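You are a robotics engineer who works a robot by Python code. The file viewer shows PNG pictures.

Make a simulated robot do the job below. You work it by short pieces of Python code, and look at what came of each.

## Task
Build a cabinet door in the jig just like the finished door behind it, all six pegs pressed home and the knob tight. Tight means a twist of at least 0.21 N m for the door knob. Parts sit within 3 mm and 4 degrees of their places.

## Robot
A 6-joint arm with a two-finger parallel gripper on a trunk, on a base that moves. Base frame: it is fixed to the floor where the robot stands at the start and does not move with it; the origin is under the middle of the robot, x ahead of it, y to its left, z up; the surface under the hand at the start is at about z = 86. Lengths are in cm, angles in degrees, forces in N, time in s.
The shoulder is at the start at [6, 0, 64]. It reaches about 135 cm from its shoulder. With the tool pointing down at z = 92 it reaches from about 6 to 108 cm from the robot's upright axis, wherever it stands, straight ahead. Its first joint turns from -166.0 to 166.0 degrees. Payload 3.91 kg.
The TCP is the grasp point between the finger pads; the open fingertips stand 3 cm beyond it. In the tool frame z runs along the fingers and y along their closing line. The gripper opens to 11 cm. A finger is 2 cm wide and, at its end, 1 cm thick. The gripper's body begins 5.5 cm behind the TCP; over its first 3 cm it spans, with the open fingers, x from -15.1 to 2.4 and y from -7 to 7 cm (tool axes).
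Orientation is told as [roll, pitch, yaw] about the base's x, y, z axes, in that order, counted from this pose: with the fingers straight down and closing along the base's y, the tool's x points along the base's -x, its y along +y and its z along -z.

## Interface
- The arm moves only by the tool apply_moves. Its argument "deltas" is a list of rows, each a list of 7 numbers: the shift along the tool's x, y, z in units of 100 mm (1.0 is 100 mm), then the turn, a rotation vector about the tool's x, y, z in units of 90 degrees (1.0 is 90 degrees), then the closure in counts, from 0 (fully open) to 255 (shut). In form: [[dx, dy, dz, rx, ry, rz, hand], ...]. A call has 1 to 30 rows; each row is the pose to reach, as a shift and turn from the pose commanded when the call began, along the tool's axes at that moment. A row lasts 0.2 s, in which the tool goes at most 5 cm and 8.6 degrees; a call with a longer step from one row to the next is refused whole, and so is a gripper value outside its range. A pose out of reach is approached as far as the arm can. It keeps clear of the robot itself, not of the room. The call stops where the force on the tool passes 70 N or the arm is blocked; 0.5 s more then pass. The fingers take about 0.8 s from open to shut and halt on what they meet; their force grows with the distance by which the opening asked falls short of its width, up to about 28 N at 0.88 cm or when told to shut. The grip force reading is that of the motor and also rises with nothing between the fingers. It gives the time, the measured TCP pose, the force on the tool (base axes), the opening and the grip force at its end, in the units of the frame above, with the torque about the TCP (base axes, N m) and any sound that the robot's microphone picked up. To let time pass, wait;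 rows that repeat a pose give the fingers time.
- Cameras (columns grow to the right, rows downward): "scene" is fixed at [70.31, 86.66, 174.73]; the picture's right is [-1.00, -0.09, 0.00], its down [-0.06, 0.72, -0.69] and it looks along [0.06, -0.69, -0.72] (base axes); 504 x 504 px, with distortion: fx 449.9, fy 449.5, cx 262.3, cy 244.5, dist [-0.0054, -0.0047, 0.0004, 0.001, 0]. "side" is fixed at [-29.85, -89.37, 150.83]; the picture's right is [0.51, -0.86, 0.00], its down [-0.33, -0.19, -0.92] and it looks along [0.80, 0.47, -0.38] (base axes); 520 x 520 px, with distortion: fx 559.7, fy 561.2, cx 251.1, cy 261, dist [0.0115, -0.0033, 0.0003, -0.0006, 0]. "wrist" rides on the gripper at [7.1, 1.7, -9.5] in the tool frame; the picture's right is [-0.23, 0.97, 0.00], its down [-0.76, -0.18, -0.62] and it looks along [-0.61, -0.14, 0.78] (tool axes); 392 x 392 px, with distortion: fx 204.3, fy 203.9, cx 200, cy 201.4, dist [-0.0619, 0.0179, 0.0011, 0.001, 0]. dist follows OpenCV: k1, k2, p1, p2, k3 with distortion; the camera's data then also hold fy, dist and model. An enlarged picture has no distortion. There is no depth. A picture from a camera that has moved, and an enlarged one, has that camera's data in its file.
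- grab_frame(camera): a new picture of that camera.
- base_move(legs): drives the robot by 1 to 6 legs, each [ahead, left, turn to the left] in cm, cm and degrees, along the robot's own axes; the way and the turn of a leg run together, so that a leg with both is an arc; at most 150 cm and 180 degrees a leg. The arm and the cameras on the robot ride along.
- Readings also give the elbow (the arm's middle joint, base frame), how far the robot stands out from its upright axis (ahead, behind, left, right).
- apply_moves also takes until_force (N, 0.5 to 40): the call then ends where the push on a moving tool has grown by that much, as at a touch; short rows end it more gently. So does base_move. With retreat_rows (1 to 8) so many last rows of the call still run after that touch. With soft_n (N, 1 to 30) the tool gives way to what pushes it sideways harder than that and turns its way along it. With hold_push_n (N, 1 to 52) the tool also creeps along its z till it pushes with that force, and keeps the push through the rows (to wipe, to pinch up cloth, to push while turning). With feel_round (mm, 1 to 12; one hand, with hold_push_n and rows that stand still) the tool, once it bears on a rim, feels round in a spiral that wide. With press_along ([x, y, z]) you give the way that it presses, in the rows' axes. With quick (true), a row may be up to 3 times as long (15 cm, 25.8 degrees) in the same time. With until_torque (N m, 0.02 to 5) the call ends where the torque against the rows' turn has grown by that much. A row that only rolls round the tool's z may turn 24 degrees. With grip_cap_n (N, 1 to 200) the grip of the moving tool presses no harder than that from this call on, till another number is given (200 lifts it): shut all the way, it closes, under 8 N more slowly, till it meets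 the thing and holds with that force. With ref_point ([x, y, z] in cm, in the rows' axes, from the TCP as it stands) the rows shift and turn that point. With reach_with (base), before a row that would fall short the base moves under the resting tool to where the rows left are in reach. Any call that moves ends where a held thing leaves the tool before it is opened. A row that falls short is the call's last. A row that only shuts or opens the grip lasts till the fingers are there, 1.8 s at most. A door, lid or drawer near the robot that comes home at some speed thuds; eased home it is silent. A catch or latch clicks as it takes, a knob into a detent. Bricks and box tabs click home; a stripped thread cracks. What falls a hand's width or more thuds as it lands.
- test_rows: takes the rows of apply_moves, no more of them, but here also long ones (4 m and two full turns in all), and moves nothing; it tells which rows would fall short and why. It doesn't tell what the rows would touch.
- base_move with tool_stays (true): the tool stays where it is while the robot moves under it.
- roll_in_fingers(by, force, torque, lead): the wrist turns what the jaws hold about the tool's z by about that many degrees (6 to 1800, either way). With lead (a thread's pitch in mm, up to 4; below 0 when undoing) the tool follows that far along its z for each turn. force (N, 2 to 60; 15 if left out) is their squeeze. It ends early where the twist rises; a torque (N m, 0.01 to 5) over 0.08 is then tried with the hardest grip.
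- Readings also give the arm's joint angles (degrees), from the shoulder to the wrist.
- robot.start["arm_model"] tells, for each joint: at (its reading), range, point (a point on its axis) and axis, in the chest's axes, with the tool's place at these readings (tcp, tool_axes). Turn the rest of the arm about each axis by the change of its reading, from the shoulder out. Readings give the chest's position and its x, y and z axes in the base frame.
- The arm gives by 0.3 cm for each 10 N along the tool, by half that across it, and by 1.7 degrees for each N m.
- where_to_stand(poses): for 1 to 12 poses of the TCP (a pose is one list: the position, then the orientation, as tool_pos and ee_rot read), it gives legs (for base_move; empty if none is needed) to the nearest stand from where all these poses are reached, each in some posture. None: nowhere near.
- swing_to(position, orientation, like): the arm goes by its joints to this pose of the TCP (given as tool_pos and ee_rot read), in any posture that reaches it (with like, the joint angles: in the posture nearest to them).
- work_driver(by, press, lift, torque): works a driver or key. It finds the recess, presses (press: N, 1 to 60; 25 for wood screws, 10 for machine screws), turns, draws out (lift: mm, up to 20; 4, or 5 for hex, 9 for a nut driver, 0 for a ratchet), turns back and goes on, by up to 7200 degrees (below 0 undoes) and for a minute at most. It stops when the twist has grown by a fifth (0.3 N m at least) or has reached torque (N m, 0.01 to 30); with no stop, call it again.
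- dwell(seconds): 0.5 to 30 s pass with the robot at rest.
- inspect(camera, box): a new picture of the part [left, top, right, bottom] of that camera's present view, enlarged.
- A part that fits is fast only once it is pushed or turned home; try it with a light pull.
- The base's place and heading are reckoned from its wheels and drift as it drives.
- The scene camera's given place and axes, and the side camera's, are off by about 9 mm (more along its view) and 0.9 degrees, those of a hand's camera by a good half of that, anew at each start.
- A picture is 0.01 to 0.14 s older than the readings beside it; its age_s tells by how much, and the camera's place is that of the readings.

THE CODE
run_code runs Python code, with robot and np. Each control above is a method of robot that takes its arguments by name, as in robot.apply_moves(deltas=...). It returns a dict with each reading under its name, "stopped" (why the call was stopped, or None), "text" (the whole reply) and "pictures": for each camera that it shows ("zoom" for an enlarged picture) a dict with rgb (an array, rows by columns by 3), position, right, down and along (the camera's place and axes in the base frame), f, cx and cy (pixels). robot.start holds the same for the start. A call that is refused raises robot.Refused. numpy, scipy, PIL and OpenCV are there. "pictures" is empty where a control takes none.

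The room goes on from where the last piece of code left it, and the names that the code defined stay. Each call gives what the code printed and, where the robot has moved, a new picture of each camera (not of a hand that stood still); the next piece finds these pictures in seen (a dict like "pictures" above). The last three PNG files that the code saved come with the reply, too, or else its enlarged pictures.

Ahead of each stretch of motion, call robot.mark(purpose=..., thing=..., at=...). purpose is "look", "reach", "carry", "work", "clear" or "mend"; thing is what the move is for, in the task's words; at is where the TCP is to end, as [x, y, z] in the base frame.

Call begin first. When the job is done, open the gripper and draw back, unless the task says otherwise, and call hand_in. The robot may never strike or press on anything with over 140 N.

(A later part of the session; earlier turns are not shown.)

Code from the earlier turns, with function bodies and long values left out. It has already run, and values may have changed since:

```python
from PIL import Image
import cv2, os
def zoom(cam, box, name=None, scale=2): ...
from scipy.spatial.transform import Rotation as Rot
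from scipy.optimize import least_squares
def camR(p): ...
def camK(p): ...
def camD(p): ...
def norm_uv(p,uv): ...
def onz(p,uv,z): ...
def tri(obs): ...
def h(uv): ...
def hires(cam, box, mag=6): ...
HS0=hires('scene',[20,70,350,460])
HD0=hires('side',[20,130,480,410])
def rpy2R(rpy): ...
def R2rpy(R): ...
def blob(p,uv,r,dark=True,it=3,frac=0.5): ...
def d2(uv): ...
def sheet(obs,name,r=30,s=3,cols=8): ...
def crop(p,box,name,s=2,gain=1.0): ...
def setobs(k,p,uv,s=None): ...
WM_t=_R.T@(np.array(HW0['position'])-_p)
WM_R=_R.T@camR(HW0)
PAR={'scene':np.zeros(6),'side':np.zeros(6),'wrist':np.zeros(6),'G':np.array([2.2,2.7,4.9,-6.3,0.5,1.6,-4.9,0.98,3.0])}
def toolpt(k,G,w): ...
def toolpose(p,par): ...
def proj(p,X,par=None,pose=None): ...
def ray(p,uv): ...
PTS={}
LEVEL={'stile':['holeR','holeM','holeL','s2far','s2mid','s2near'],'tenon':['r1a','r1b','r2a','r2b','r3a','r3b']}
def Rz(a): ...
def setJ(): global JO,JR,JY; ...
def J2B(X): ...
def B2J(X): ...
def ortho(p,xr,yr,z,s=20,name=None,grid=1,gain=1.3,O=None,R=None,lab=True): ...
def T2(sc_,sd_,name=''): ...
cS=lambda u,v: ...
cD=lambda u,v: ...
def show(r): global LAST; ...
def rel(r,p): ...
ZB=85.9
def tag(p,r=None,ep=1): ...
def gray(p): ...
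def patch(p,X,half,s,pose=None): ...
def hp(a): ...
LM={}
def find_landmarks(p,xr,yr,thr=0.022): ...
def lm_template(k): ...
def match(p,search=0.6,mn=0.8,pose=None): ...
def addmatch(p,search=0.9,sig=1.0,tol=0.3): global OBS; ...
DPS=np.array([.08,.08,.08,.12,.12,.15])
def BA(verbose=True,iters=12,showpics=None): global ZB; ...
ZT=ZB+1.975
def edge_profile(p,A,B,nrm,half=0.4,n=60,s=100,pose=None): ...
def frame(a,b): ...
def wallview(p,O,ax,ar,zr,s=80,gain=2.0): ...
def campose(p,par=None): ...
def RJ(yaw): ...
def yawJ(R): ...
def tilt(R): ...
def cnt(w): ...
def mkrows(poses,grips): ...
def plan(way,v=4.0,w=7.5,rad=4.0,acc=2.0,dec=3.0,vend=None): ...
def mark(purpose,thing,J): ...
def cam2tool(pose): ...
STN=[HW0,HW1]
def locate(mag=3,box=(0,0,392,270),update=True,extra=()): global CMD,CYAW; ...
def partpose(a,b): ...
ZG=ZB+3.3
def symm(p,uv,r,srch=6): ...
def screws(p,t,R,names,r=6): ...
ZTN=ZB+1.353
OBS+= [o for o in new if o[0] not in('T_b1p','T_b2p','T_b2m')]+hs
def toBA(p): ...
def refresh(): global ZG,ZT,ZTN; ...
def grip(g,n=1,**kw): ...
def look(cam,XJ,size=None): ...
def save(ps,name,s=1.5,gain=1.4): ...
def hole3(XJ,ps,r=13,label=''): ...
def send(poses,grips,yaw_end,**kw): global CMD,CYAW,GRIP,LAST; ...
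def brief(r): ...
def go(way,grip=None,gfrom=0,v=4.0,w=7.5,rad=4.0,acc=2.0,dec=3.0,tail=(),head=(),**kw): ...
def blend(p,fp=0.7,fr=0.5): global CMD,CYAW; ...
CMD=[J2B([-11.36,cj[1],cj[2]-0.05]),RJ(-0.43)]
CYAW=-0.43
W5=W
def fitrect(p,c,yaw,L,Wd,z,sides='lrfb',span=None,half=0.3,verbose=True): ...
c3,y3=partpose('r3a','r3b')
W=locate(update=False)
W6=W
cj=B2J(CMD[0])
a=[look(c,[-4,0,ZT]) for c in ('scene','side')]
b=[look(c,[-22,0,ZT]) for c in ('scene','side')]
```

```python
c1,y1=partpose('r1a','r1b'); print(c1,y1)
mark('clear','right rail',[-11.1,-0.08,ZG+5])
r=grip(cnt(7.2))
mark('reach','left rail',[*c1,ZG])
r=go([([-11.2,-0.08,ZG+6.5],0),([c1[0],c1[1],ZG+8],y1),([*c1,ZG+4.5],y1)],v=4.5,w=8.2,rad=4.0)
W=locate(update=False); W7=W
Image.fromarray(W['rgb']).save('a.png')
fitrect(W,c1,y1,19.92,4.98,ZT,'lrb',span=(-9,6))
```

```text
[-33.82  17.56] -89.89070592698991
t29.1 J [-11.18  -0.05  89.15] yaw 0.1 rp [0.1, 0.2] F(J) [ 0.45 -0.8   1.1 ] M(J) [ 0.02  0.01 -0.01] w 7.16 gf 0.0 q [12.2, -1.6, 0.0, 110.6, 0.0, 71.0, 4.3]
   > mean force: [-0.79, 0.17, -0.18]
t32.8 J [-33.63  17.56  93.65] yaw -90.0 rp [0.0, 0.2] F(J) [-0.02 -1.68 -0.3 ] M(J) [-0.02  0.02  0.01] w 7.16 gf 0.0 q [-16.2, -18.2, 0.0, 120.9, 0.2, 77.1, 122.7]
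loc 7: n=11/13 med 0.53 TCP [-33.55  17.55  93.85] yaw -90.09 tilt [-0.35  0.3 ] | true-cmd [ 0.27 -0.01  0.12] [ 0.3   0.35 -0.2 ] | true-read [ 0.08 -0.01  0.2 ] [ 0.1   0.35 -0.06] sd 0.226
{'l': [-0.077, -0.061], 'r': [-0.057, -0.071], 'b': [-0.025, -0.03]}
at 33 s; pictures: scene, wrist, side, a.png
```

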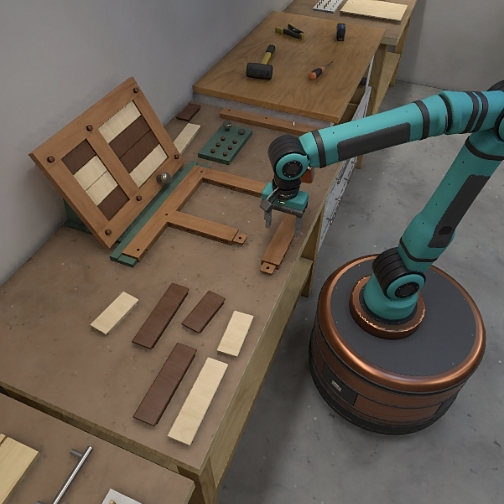

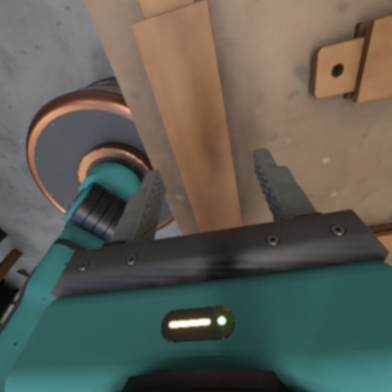

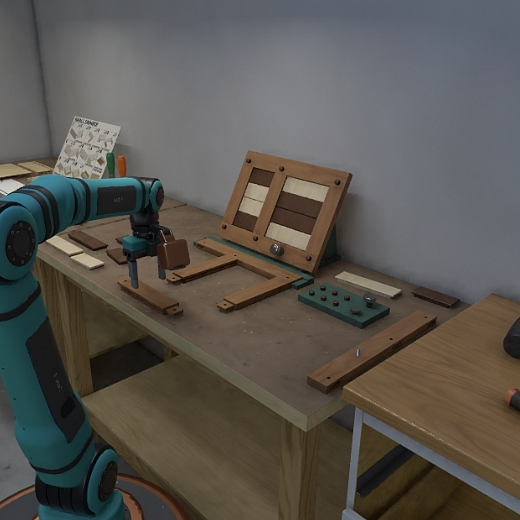

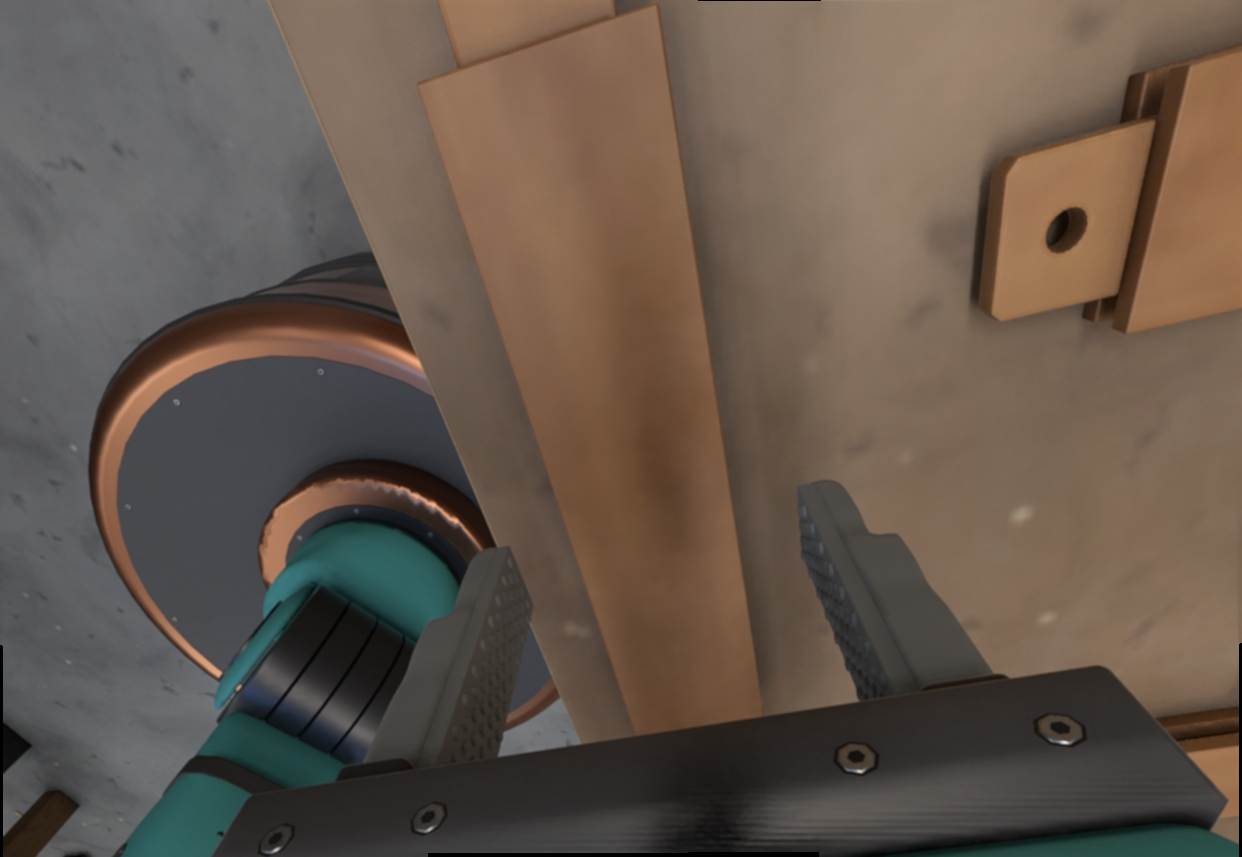

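```python
def tool_obs(W,names_scene,names_side):
    t,R=W['true']; out=[]
    for cam,names in (('scene',names_scene),('side',names_side)):
        if not names: continue
        p=tag(look(cam,B2J(t+R@[0,0,-4]))); p['id']=W['id']
        for k in names:
            uv=proj(p,t+R@toolpt(k,PAR['G'],p['w'])); q,s=symm(p,uv,7,5); out.append((k,p,q,0.8)); print(k,cam,np.array(q)-uv,round(s,2))
    return out
new=tool_obs(W7,['T_b1p','T_b2p','T_b1m','T_b2m','T_fpm','T_fmm'],['T_fpm','T_fmm'])
sheet(new,'a.png',r=20,s=4,cols=8)
save([new[0][1],new[-1][1]],'b.png')
```

```text
T_b1p scene [3.89 3.87] 0.01
T_b2p scene [-4.56 -1.52] 0.0
T_b1m scene [0.15 3.22] 0.39
T_b2m scene [-0.02  3.43] 0.32
T_fpm scene [ 0.52 -3.98] 0.59
T_fmm scene [ 0.64 -2.43] 0.6
T_fpm side [1.99 2.43] 0.57
T_fmm side [1.88 2.61] 0.45
at 33 s; pictures: a.png, b.png
```

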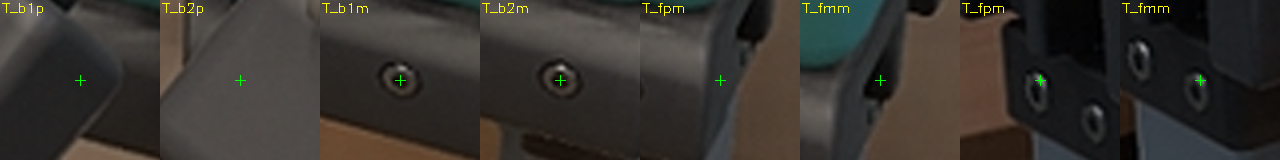

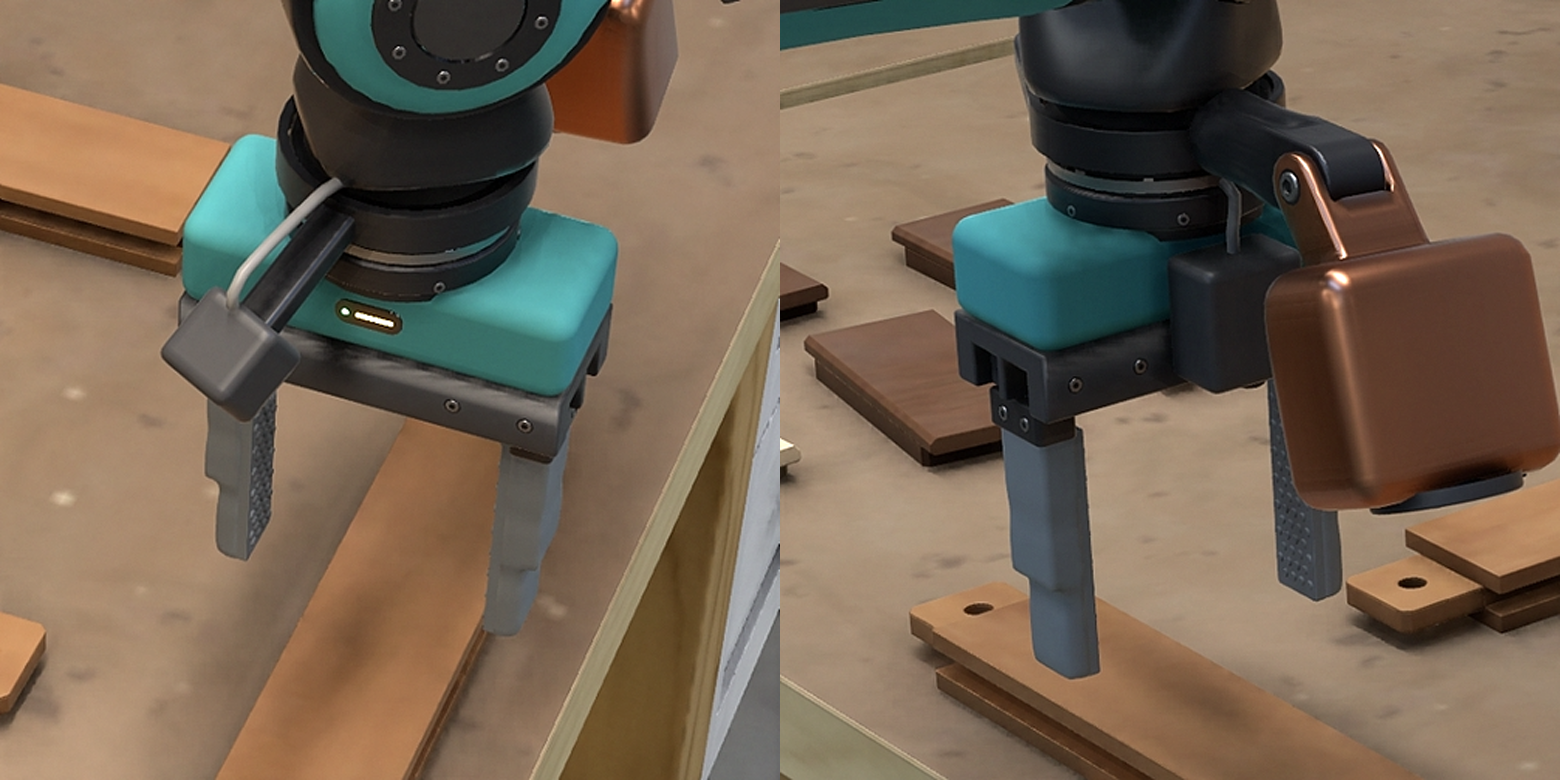

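```python
for i,d in ((2,(-0.3,-0.3)),(3,(-0.1,-0.3)),(6,(-1.0,2.5)),(7,(-1.0,2.3))):
    o=new[i]; OBS.append((o[0],o[1],(o[2][0]+d[0],o[2][1]+d[1]),0.8))
X=J2B([-22.85,21.81,ZTN])
pS=look('scene',B2J(X))
OBS+=[('r2n',W7,blob(W7,(1066,229),30),1.0),('r2n',new[-1][1],blob(new[-1][1],proj(new[-1][1],X),14),0.7)]
LEVEL['tenon'].append('r2n')
for p in (W6,W7):
    for k,uv,c,off in p['m']: OBS.append((k,p,uv,1.3))
    toBA(p)
BA(); refresh()
print(B2J(toolpose(W7,PAR)[0]),B2J(CMD[0]),B2J(PTS['r2n']),partpose('r1a','r1b'))
fitrect(W7,*partpose('r1a','r1b'),19.92,4.98,ZT,'lrb',span=(-9,6))
```

```text
scene 0 243 med 0.20 
side 0 253 med 0.20 
wrist 0 100 med 0.33 T_tmp(-4.7,1.4)
wrist 1 103 med 0.27 
scene 2 155 med 0.20 
side 2 130 med 0.23 
wrist 2 29 med 0.32 
wrist 5 14 med 0.58 
wrist 3 16 med 0.44 
wrist 4 23 med 0.14 
scene 7 2 med 0.34 
side 7 3 med 0.11 
wrist 7 12 med 0.31 
wrist 6 16 med 0.37 
scene [ 0.43 -0.12 -1.22  0.11  0.98 -0.77] +- [0.14 0.08 0.23 0.02 0.05 0.06]
side [-0.76  0.1  -0.42  0.09  0.18 -0.48] +- [0.17 0.07 0.23 0.01 0.07 0.03]
wrist [ 0.66 -0.37 -1.39 -0.03 -0.1  -0.45] +- [0.02 0.01 0.07 0.06 0.07 0.06]
G [ 2.31  2.51  4.58 -6.3   0.56  1.64 -4.75  0.97  3.01] +- [0.02 0.01 0.01 0.06 0.01 0.03 0.06 0.03 0.05]
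ep0 [-0.22  0.05 -0.3 ] +- [0.09 0.1  0.16]
dp0 [-0.    0.   -0.    0.02  0.04 -0.01] +- [0.08 0.08 0.04 0.04 0.06 0.15]
dp1 [-0.08  0.05 -0.04 -0.07  0.06 -0.05] +- [0.04 0.04 0.04 0.05 0.07 0.06]
zb [85.91] +- [0.07]
dp2 [ 0.07  0.04  0.09 -0.01  0.   -0.1 ] +- [0.04 0.04 0.03 0.06 0.07 0.06]
dp3 [ 0.01  0.01  0.06  0.   -0.    0.06] +- [0.03 0.04 0.03 0.08 0.11 0.07]
dp4 [-0.05  0.   -0.1   0.   -0.01  0.02] +- [0.04 0.05 0.03 0.07 0.11 0.07]
dp5 [ 0.06 -0.03 -0.02  0.01 -0.04  0.02] +- [0.05 0.05 0.04 0.11 0.1  0.08]
dp6 [-0.05 -0.04 -0.    0.06 -0.01 -0.03] +- [0.04 0.04 0.03 0.08 0.11 0.07]
dp7 [ 0.06 -0.05  0.01 -0.    0.06 -0.03] +- [0.04 0.05 0.04 0.09 0.08 0.09]
stile 1.9982620523905155
tenon 1.363697856498618
J [ 97.07 -26.49   0.  ] -16.657783886767007
[-33.57  17.52  93.66] [-33.82  17.55  93.73] [-22.88  21.84  87.28] (array([-33.85,  17.58]), np.float64(-89.88953580667577))
{'l': [-0.04, -0.02], 'r': [0.036, 0.02], 'b': [0.058, 0.051]}
at 33 s; pictures: 264_zoom.png
```

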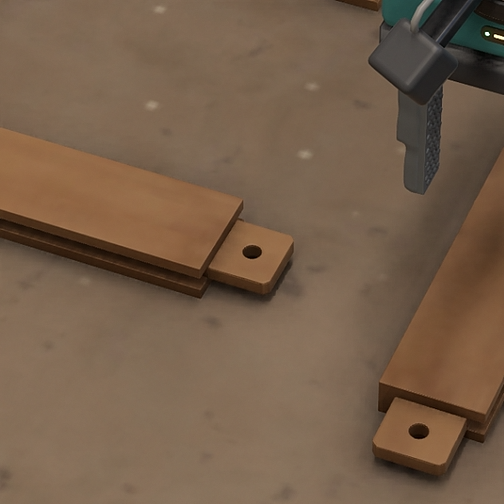

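```python
def tool2cam(t,R):
    c=PAR['wrist']; return t+R@(WM_t+c[:3]), R@WM_R@Rot.from_rotvec(np.radians(c[3:])).as_matrix()
def locate(mag=3,box=(0,0,392,270),update=False):
    p=tag(hires('wrist',list(box),mag)); p['id']=len(STN); STN.append(p); p['cmd']=(CMD[0].copy(),CMD[1].copy())
    t0,R0_=p['read']; x=np.zeros(6)
    def mk(x): return (t0+x[:3],Rot.from_rotvec(np.radians(x[3:])).as_matrix()@R0_)
    pose=tool2cam(*mk(x)); e=[0]; sd_=DPS
    for search in (0.6,0.3):
        m=match(p,search,pose=pose); p['m']=m
        if len(m)<2: break
        X=np.array([PTS[a[0]] for a in m]); U=np.array([a[1] for a in m]); w=np.ones(len(m))
        for it in range(4):
            s=least_squares(lambda x:np.concatenate([((proj(p,X,pose=tool2cam(*mk(x)))-U)*w[:,None]).ravel()/0.7,x/[.07,.07,.07,.1,.1,.1]]),x)
            x=s.x; pose=tool2cam(*mk(x)); e=np.hypot(*(proj(p,X,pose=pose)-U).T); w=1/np.sqrt(1+(e/1.2)**2)**2
        p['m']=[a for a,ee in zip(m,e) if ee<2.5]; sd_=np.sqrt(np.diag(np.linalg.inv(s.jac.T@s.jac)))
    p['pose']=pose; t,R=mk(x); p['true']=(t,R)
    print('loc %d: n=%d/%d med %.2f'%(p['id'],len(p['m']),len(m),np.median(e)),'TCP',B2J(t),'yaw %.2f'%yawJ(R),'tilt',tilt(R),'| true-cmd',JR.T@(t-CMD[0]),JR.T@np.degrees(Rot.from_matrix(R@CMD[1].T).as_rotvec()),'| true-read',JR.T@x[:3],JR.T@x[3:],'sd',sd_[:3].max().round(3))
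    return p
W7['true']=toolpose(W7,PAR); blend(W7,0.9,0.3); print(B2J(CMD[0]),CYAW,tilt(CMD[1]))
c1,y1=partpose('r1a','r1b')
YL=B2J(PTS['holeL'])[1]-0.08; YM=B2J(PTS['holeM'])[1]-0.08; YR=-0.08
mark('reach','left rail',[*c1,ZG])
r=go([([*c1,ZG],y1)],v=2.0,acc=1.5,dec=2,tail=[255])
mark('carry','left rail',[-15.0,YL,ZG+0.08])
r=go([([*c1,ZG+5],y1),([-16.0,YL-0.5,ZG+5],-2),([-15.2,YL,ZG+2.0],0),([-15.0,YL,ZG+0.08],0)],v=3.5,rad=3.0,tail=[255,255])
W=locate(); W8=W
a=[look(c,[-6,YL,ZT]) for c in ('scene','side')]; b=[look(c,[-24,YL,ZT]) for c in ('scene','side')]
save(a,'a.png'); save(b,'b.png')
hole3([-3.55,YL,ZTN],a,label='far'); hole3([-26.45,YL,ZTN],b,label='near'); hole3([0,YL,ZT],a,r=10,label='stile');
```

```text
[-33.59  17.52  93.67] -89.95704487197133 [-0.02  0.05]
t35.5 J [-34.03  17.59  89.18] yaw -89.9 rp [-0.1, 0.0] F(J) [-0.86  0.79  2.2 ] M(J) [-0.19 -0.02 -0.03] w 4.97 gf 27.7 q [-16.6, -17.6, 0.0, 125.2, 0.0, 72.4, 123.1]
t39.8 J [-15.14  36.86  89.19] yaw 0.1 rp [-0.3, 0.0] F(J) [-0.86 -0.26 -0.2 ] M(J) [-0.04  0.03  0.01] w 4.97 gf 28.2 q [-21.8, 8.0, 0.0, 99.5, -0.3, 72.4, 38.4]
   > mean force: [-0.19, 0.2, -1.11]
loc 8: n=6/7 med 0.22 TCP [-15.13  36.88  89.24] yaw 0.01 tilt [ 0.02 -0.31] | true-cmd [-0.13  0.04 -0.05] [-0.31 -0.02  0.01] | true-read [0.01 0.02 0.05] [-0.01 -0.02 -0.05] sd 0.019
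far hole [-3.56 36.71] h 1.025 miss 0.160 on plane [array([-3.59, 36.84]), array([-4.37, 35.83])]
near hole [-26.55  36.87] h 1.412 miss 0.005 on plane [array([-26.54,  36.84]), array([-26.48,  36.97])]
stile hole [ 0.04 36.84] h 1.993 miss 0.009 on plane [array([ 0.03, 36.85]), array([ 0.05, 36.84])]
at 40 s; pictures: scene, wrist, side, a.png, b.png
```

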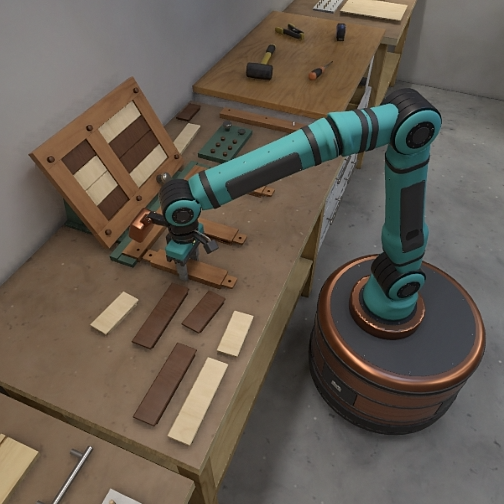

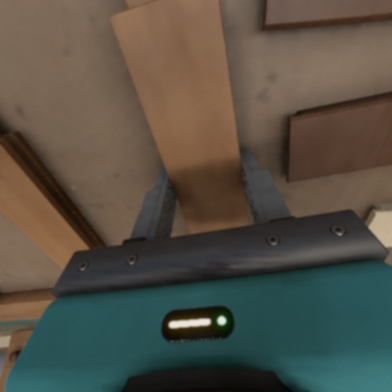

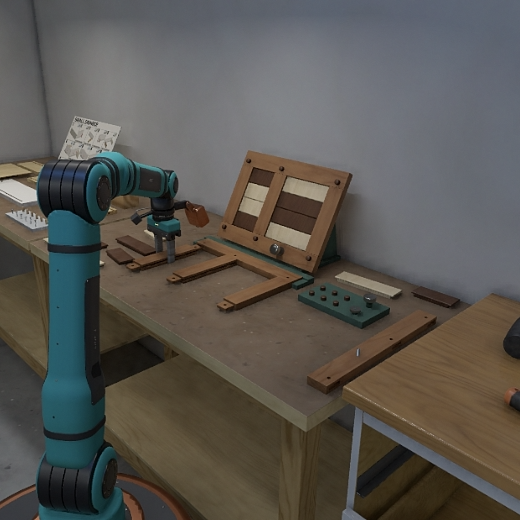

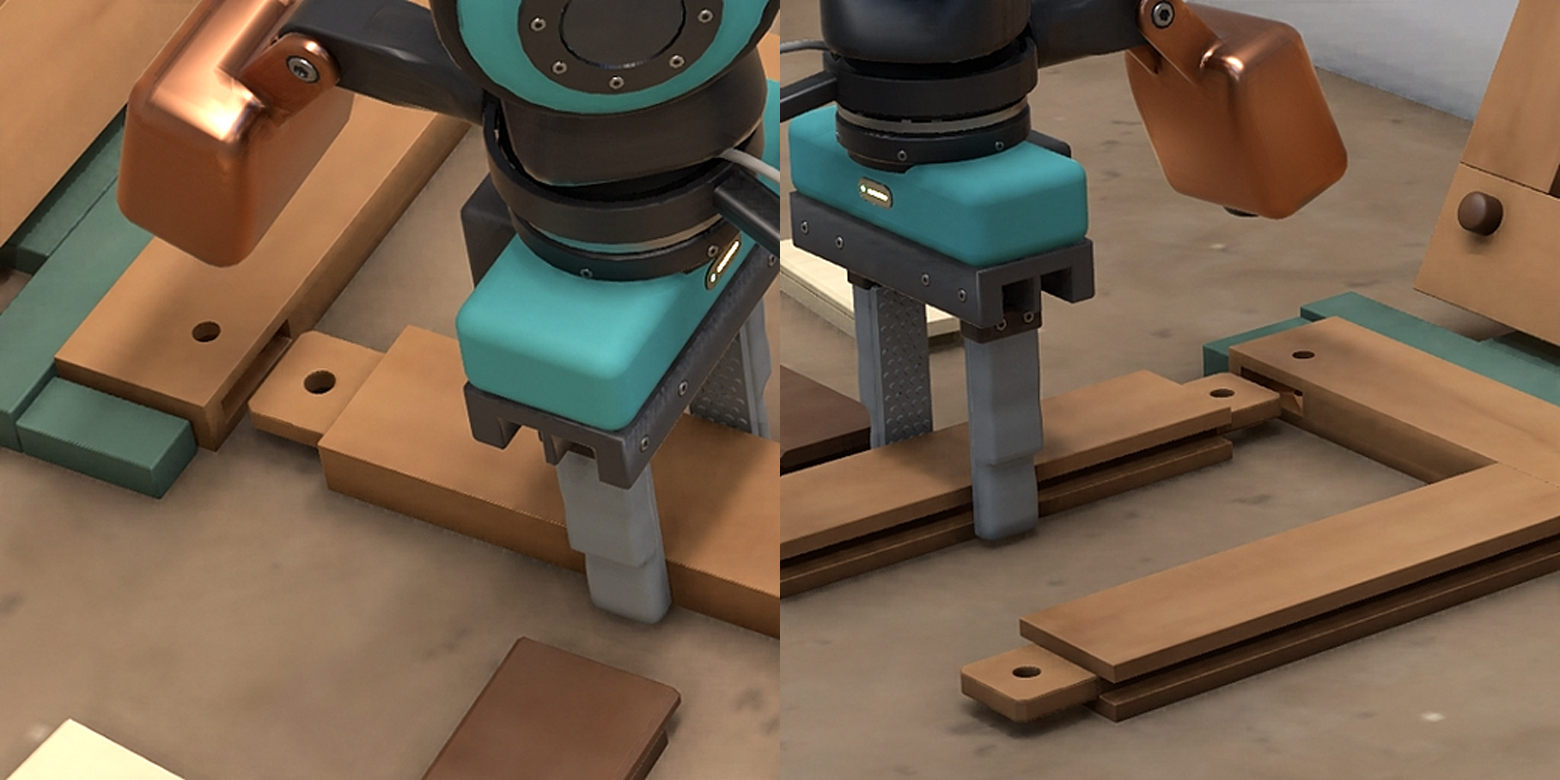

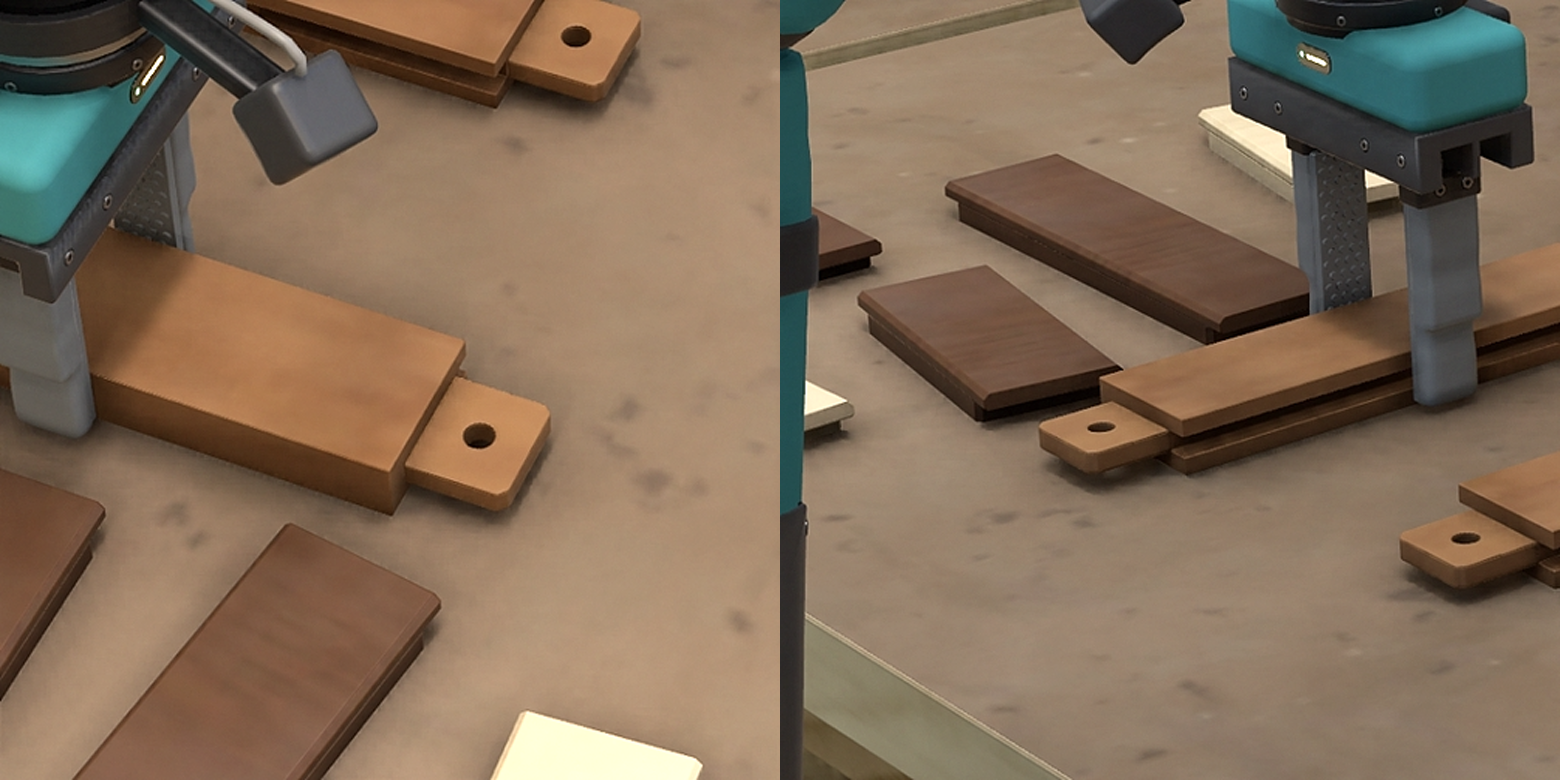

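```python
X=hole3([-3.62,YL,ZTN+0.02],a,r=9,label='far')
dz=(X[2]-ZTN); print(dz)
assert -0.03<dz<0.1 and abs(X[1]-YL)<0.1
blend(W8,0.7,0.0)
cj=B2J(CMD[0])
mark('work','left rail',[-11.4,YL,cj[2]])
r=go([([cj[0]+0.4,cj[1]-0.02,cj[2]-max(dz,0.02)],0),([-11.1,cj[1]-0.02,cj[2]-max(dz,0.02)],0)],v=0.45,rad=0.1,acc=1.5,dec=2,until_force=12)
a=[look(c,[-4,YL,ZT]) for c in ('scene','side')]; b=[look(c,[-22,YL,ZT]) for c in ('scene','side')]
save(a,'a.png')
hole3([-22.86,YL,ZTN],b,r=11,label='near'); hole3([0,YL,ZT],a,r=10,label='stile'); print(B2J(CMD[0]))
```

```text
far hole [-3.64 36.88] h 1.427 miss 0.026 on plane [array([-3.64, 36.86]), array([-3.53, 36.99])]
0.06220687986748885
t42.2 J [-11.44  36.85  89.26] yaw 0.3 rp [-0.1, 0.2] F(J) [-8.69  2.52 -1.9 ] M(J) [0.07 0.21 0.09] w 4.97 gf 28.1 q [-19.7, 10.8, 0.0, 96.0, 0.0, 73.3, 36.1]
near hole [-22.9  36.7] h 1.465 miss 0.003 on plane [array([-22.86,  36.63]), array([-22.77,  36.91])]
stile hole [ 0.05 36.84] h 1.990 miss 0.001 on plane [array([ 0.05, 36.84]), array([ 0.04, 36.82])]
[-11.1   36.85  89.19]
at 42 s; pictures: scene, wrist, side, a.png
```

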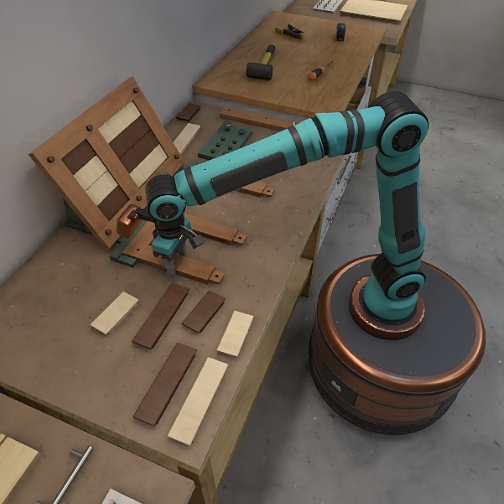

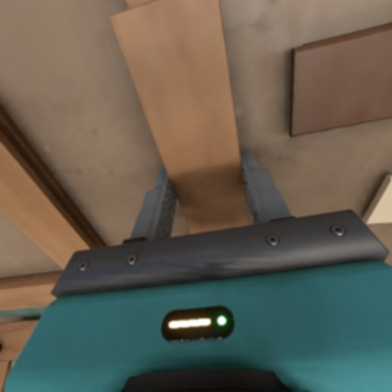

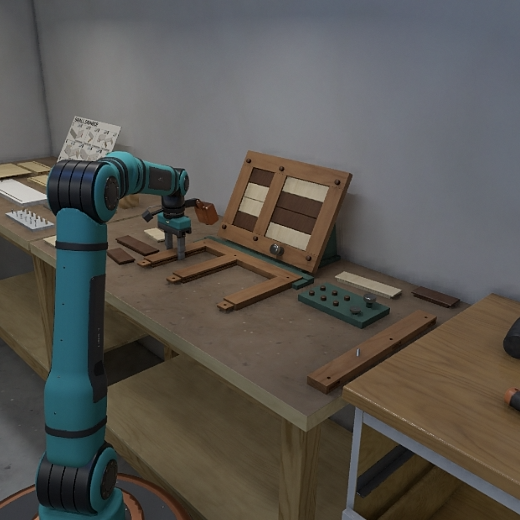

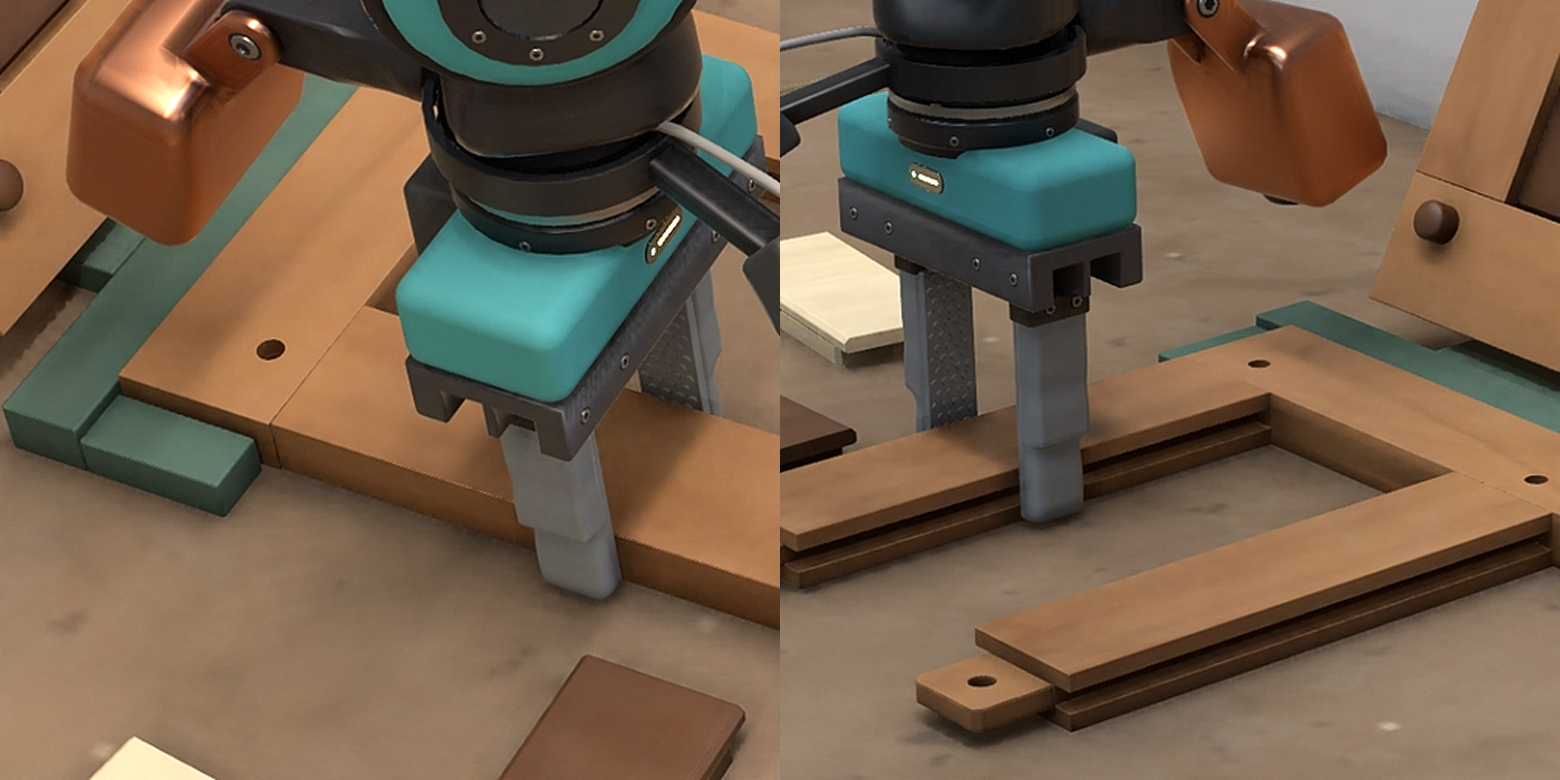

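```python
HB=1.285
BD={'sD1':[-24.5,47.2,-8,11.25],'sL1':[-5.4,55.3,-8,11.25],'sL2':[-34.0,50.0,3.5,11.25],'sD2':[22.0,-32.7,1.5,11.25],
    'lD1':[-15.8,51.8,0,18.25],'lD2':[-25.4,66.4,0,18.25],'lL1':[-33.4,67.1,1,18.25],'lL2':[14.9,-16.3,4.5,18.25]}
def fitboard(p,b,use='lrfb',half=0.6,it=3,span=None,verbose=True):
    """b=[X,Y,yaw,L]; the long axis lies along yaw+90. Edges: f = the +Y end, b = the -Y end, r = +X side, l = -X side"""
    b=list(b); o=B2J(campose(p)[0])
    for i in range(it):
        Q=Rz(b[2]+90); c=np.array([b[0],b[1],0]); oc=Q.T@(o-c); L=b[3]
        def B(x,y,z): return J2B(c+Q@[x,y,0]+[0,0,ZB+z])
        a0,a1=span or (-L/2+0.4,L/2-0.4); m=(a0+a1)/2; e={}
        hf=half if i==0 else 0.15
        for s,sg in (('l',1),('r',-1)):
            if s not in use: continue
            steep=(sg*2.48-oc[1])*sg/(oc[2]-ZB)<1.0
            y,z=(2.48,HB-0.16) if steep else (2.32,HB)
            n=JR@Q@[0,1,0]; e[s]=[edge_profile(p,B(a0,sg*y,z),B(m,sg*y,z),n,hf)[0],edge_profile(p,B(m,sg*y,z),B(a1,sg*y,z),n,hf)[0]]
        for s,sg in (('f',1),('b',-1)):
            if s not in use: continue
            n=JR@Q@[1,0,0]; e[s]=[edge_profile(p,B(sg*L/2,-1.9,HB),B(sg*L/2,0,HB),n,hf)[0],edge_profile(p,B(sg*L/2,0,HB),B(sg*L/2,1.9,HB),n,hf)[0]]
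        sd=[e[s] for s in 'lr' if s in e]; en=[np.mean(e[s]) for s in 'fb' if s in e]
        dy=dyaw=0
        if sd:
            sd=np.mean(sd,0); sl=(sd[1]-sd[0])/((a1-a0)/2); dyaw=np.degrees(sl); dy=sd.mean()-sl*m
        dx=np.mean(en) if en else 0
        d=Q@[dx,dy,0]; b[0]+=d[0]; b[1]+=d[1]; b[2]+=dyaw
    if verbose: print(np.round(b,2),{k:np.round(v,2).tolist() for k,v in e.items()})
    return b
def drawboard(im,p,b,col=(0,255,0)):
    Q=Rz(b[2]+90); L=b[3]
    P=np.array([[x,y,0] for x,y in((L/2,2.32),(L/2,-2.32),(-L/2,-2.32),(-L/2,2.32))])@Q.T+[b[0],b[1],ZB+HB]
    cv2.polylines(im,[(proj(p,J2B(P))*16).astype(np.int32)],True,col,1,cv2.LINE_AA,4)
im=HS0['rgb'].copy()
for k in BD:
    print(k,end=' ')
    if k=='lL2': BD[k]=fitboard(HS0,BD[k],'rb',span=(-8.7,0))
    else: BD[k]=fitboard(HS0,BD[k],'rfb')
    drawboard(im,HS0,BD[k])
Image.fromarray(im[1250:2300,400:1450]).save('a.png'); Image.fromarray(cv2.resize(im[160:560,880:1200],None,fx=2.5,fy=2.5)).save('b.png')
im=HD0['rgb'].copy()
for k in BD: drawboard(im,HD0,BD[k])
Image.fromarray(np.vstack([cv2.resize(im[550:860,100:950],None,fx=1.6,fy=1.6),cv2.resize(im[800:1110,1850:2700],None,fx=1.6,fy=1.6)])).save('c.png')
```

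```text
sD1 [-24.55  47.29  -8.29  11.25] {'r': [0.0, 0.0], 'f': [0.01, 0.01], 'b': [-0.01, -0.01]}
sL1 [-5.26 55.67 -8.36 11.25] {'r': [0.0, 0.0], 'f': [0.01, 0.01], 'b': [-0.01, -0.01]}
sL2 [-34.03  50.05   3.63  11.25] {'r': [-0.0, 0.0], 'f': [0.01, 0.01], 'b': [-0.01, -0.01]}
sD2 [ 22.01 -32.71   2.    11.25] {'r': [-0.0, 0.0], 'f': [-0.01, -0.01], 'b': [0.02, 0.0]}
lD1 [-15.75  51.84  -0.04  18.25] {'r': [0.0, -0.0], 'f': [-0.0, 0.0], 'b': [0.0, -0.0]}
lD2 [-25.39  66.45   0.22  18.25] {'r': [-0.0, -0.0], 'f': [-0.01, -0.01], 'b': [0.01, 0.01]}
lL1 [-33.49  67.19   0.93  18.25] {'r': [0.0, 0.0], 'f': [0.0, 0.0], 'b': [-0.0, -0.0]}
lL2 [ 15.07 -16.2    4.9   18.25] {'r': [0.0, -0.0], 'b': [0.0, -0.0]}
at 42 s; pictures: a.png, b.png, c.png
```

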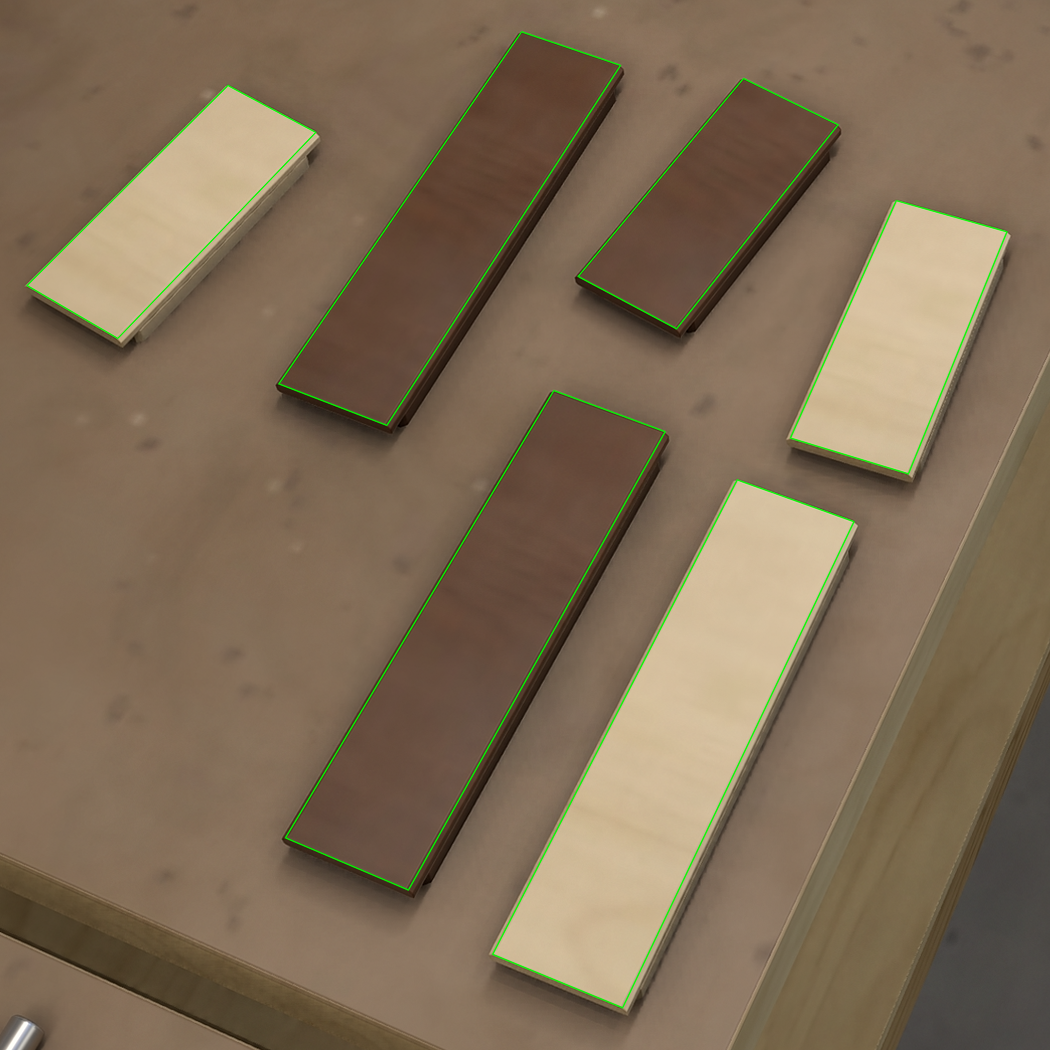

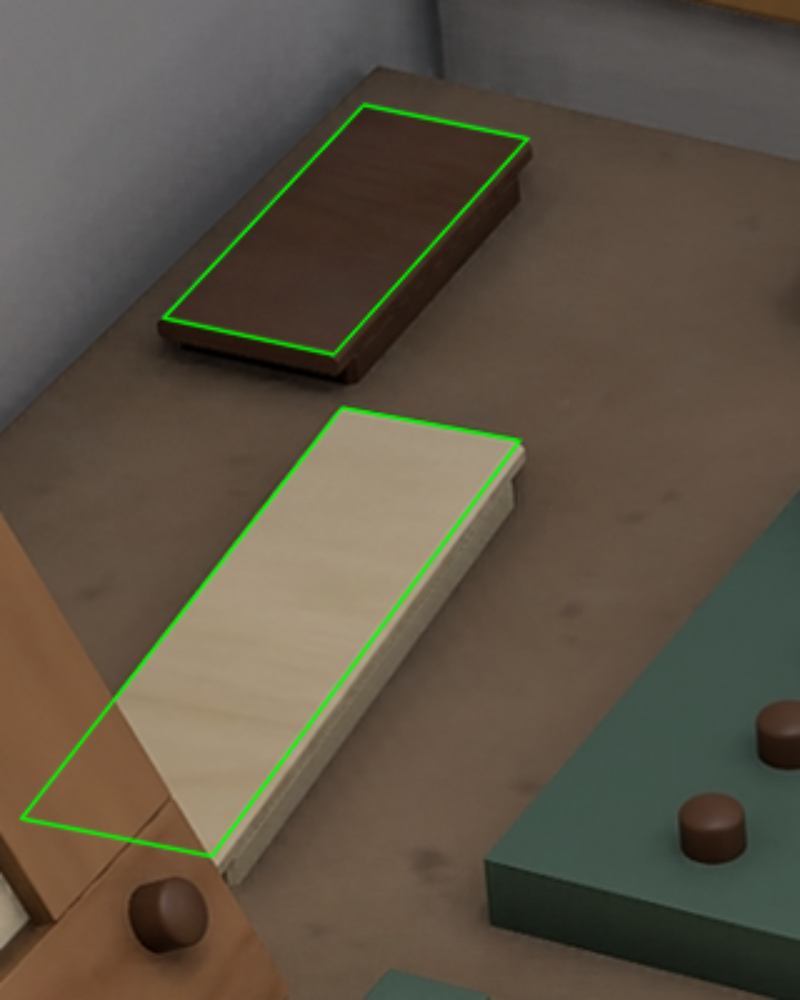

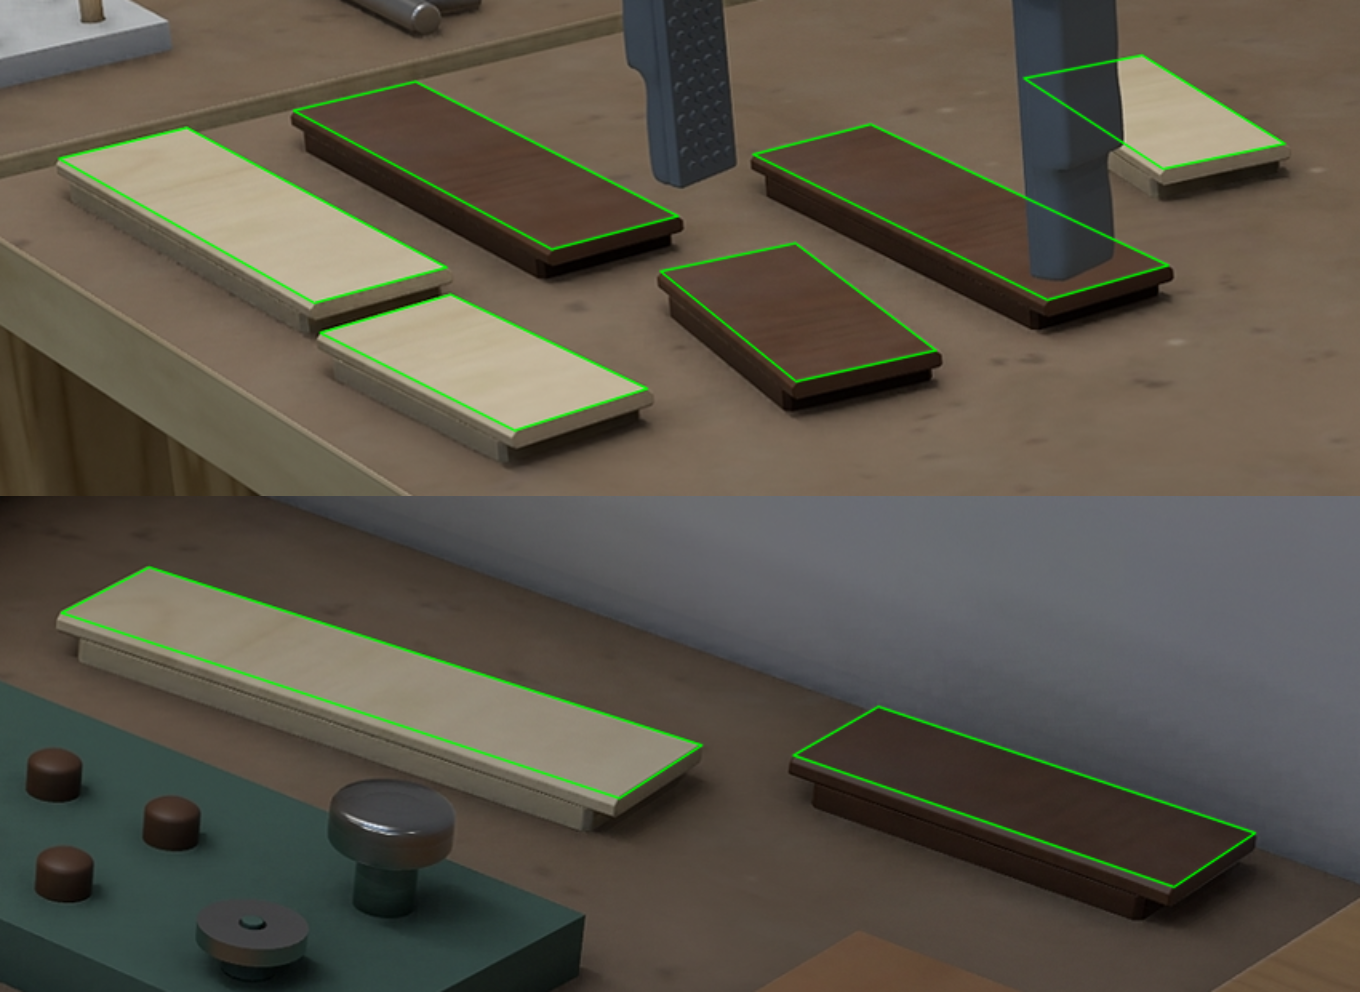

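```python
cj=B2J(CMD[0])
mark('clear','left rail',[-11.3,cj[1],ZG+5])
r=go([([-11.3,cj[1]+0.04,cj[2]],-0.3)],v=0.3,acc=0.5,dec=0.5,tail=[cnt(6.7)])
ZGB=ZB+3.22
def to_board(k,name,via=(),lift=5.5):
    b=BD[k]; cj=B2J(CMD[0])
    mark('reach',name,[b[0],b[1],ZGB])
    go([([cj[0],cj[1],ZGB+lift],CYAW),*via,([b[0],b[1],ZGB+7],b[2]-90),([b[0],b[1],ZGB+3.5],b[2]-90)],grip=cnt(6.7),gfrom=3,v=4.5,w=8.2,rad=3.5)
    W=locate()
    sp=(-5.2,5.2) if b[3]<12 else (-8,8)
    nb=fitboard(W,b,'lrfb' if b[3]<12 else 'lrf',half=0.3,span=(1.5,sp[1]))
    im=W['rgb'].copy(); drawboard(im,W,b); Image.fromarray(im).save('a.png')
    print('board seen - known',np.array(nb[:3])-b[:3])
    return W
W=to_board('sD1','short dark board')
```

```text
t43.3 J [-11.24  36.82  89.23] yaw -0.2 rp [0.1, 0.1] F(J) [ 1.26 -0.04 -1.  ] M(J) [ 0.05 -0.02  0.03] w 6.66 gf 0.0 q [-19.7, 10.8, 0.0, 95.9, 0.0, 73.2, 36.5]
t47.1 J [-24.64  47.24  92.59] yaw -98.0 rp [-0.1, -0.5] F(J) [-0.54  1.09  0.4 ] M(J) [-0.    0.01  0.03] w 6.66 gf 0.0 q [-33.8, 7.9, 0.0, 96.0, -0.2, 76.3, 148.5]
loc 9: n=1/1 med 0.00 TCP [-24.64  47.24  92.59] yaw -98.04 tilt [-0.17 -0.48] | true-cmd [-0.1  -0.06 -0.04] [-0.48  0.17  0.25] | true-read [0. 0. 0.] [0. 0. 0.] sd 0.08
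[-24.65  47.35  -8.19  11.25] {'l': [-0.01, -0.01], 'r': [0.01, 0.01], 'f': [-0.02, -0.02], 'b': [0.02, 0.02]}
board seen - known [-0.1   0.06  0.1 ]
at 47 s; pictures: scene, wrist, side, a.png
```

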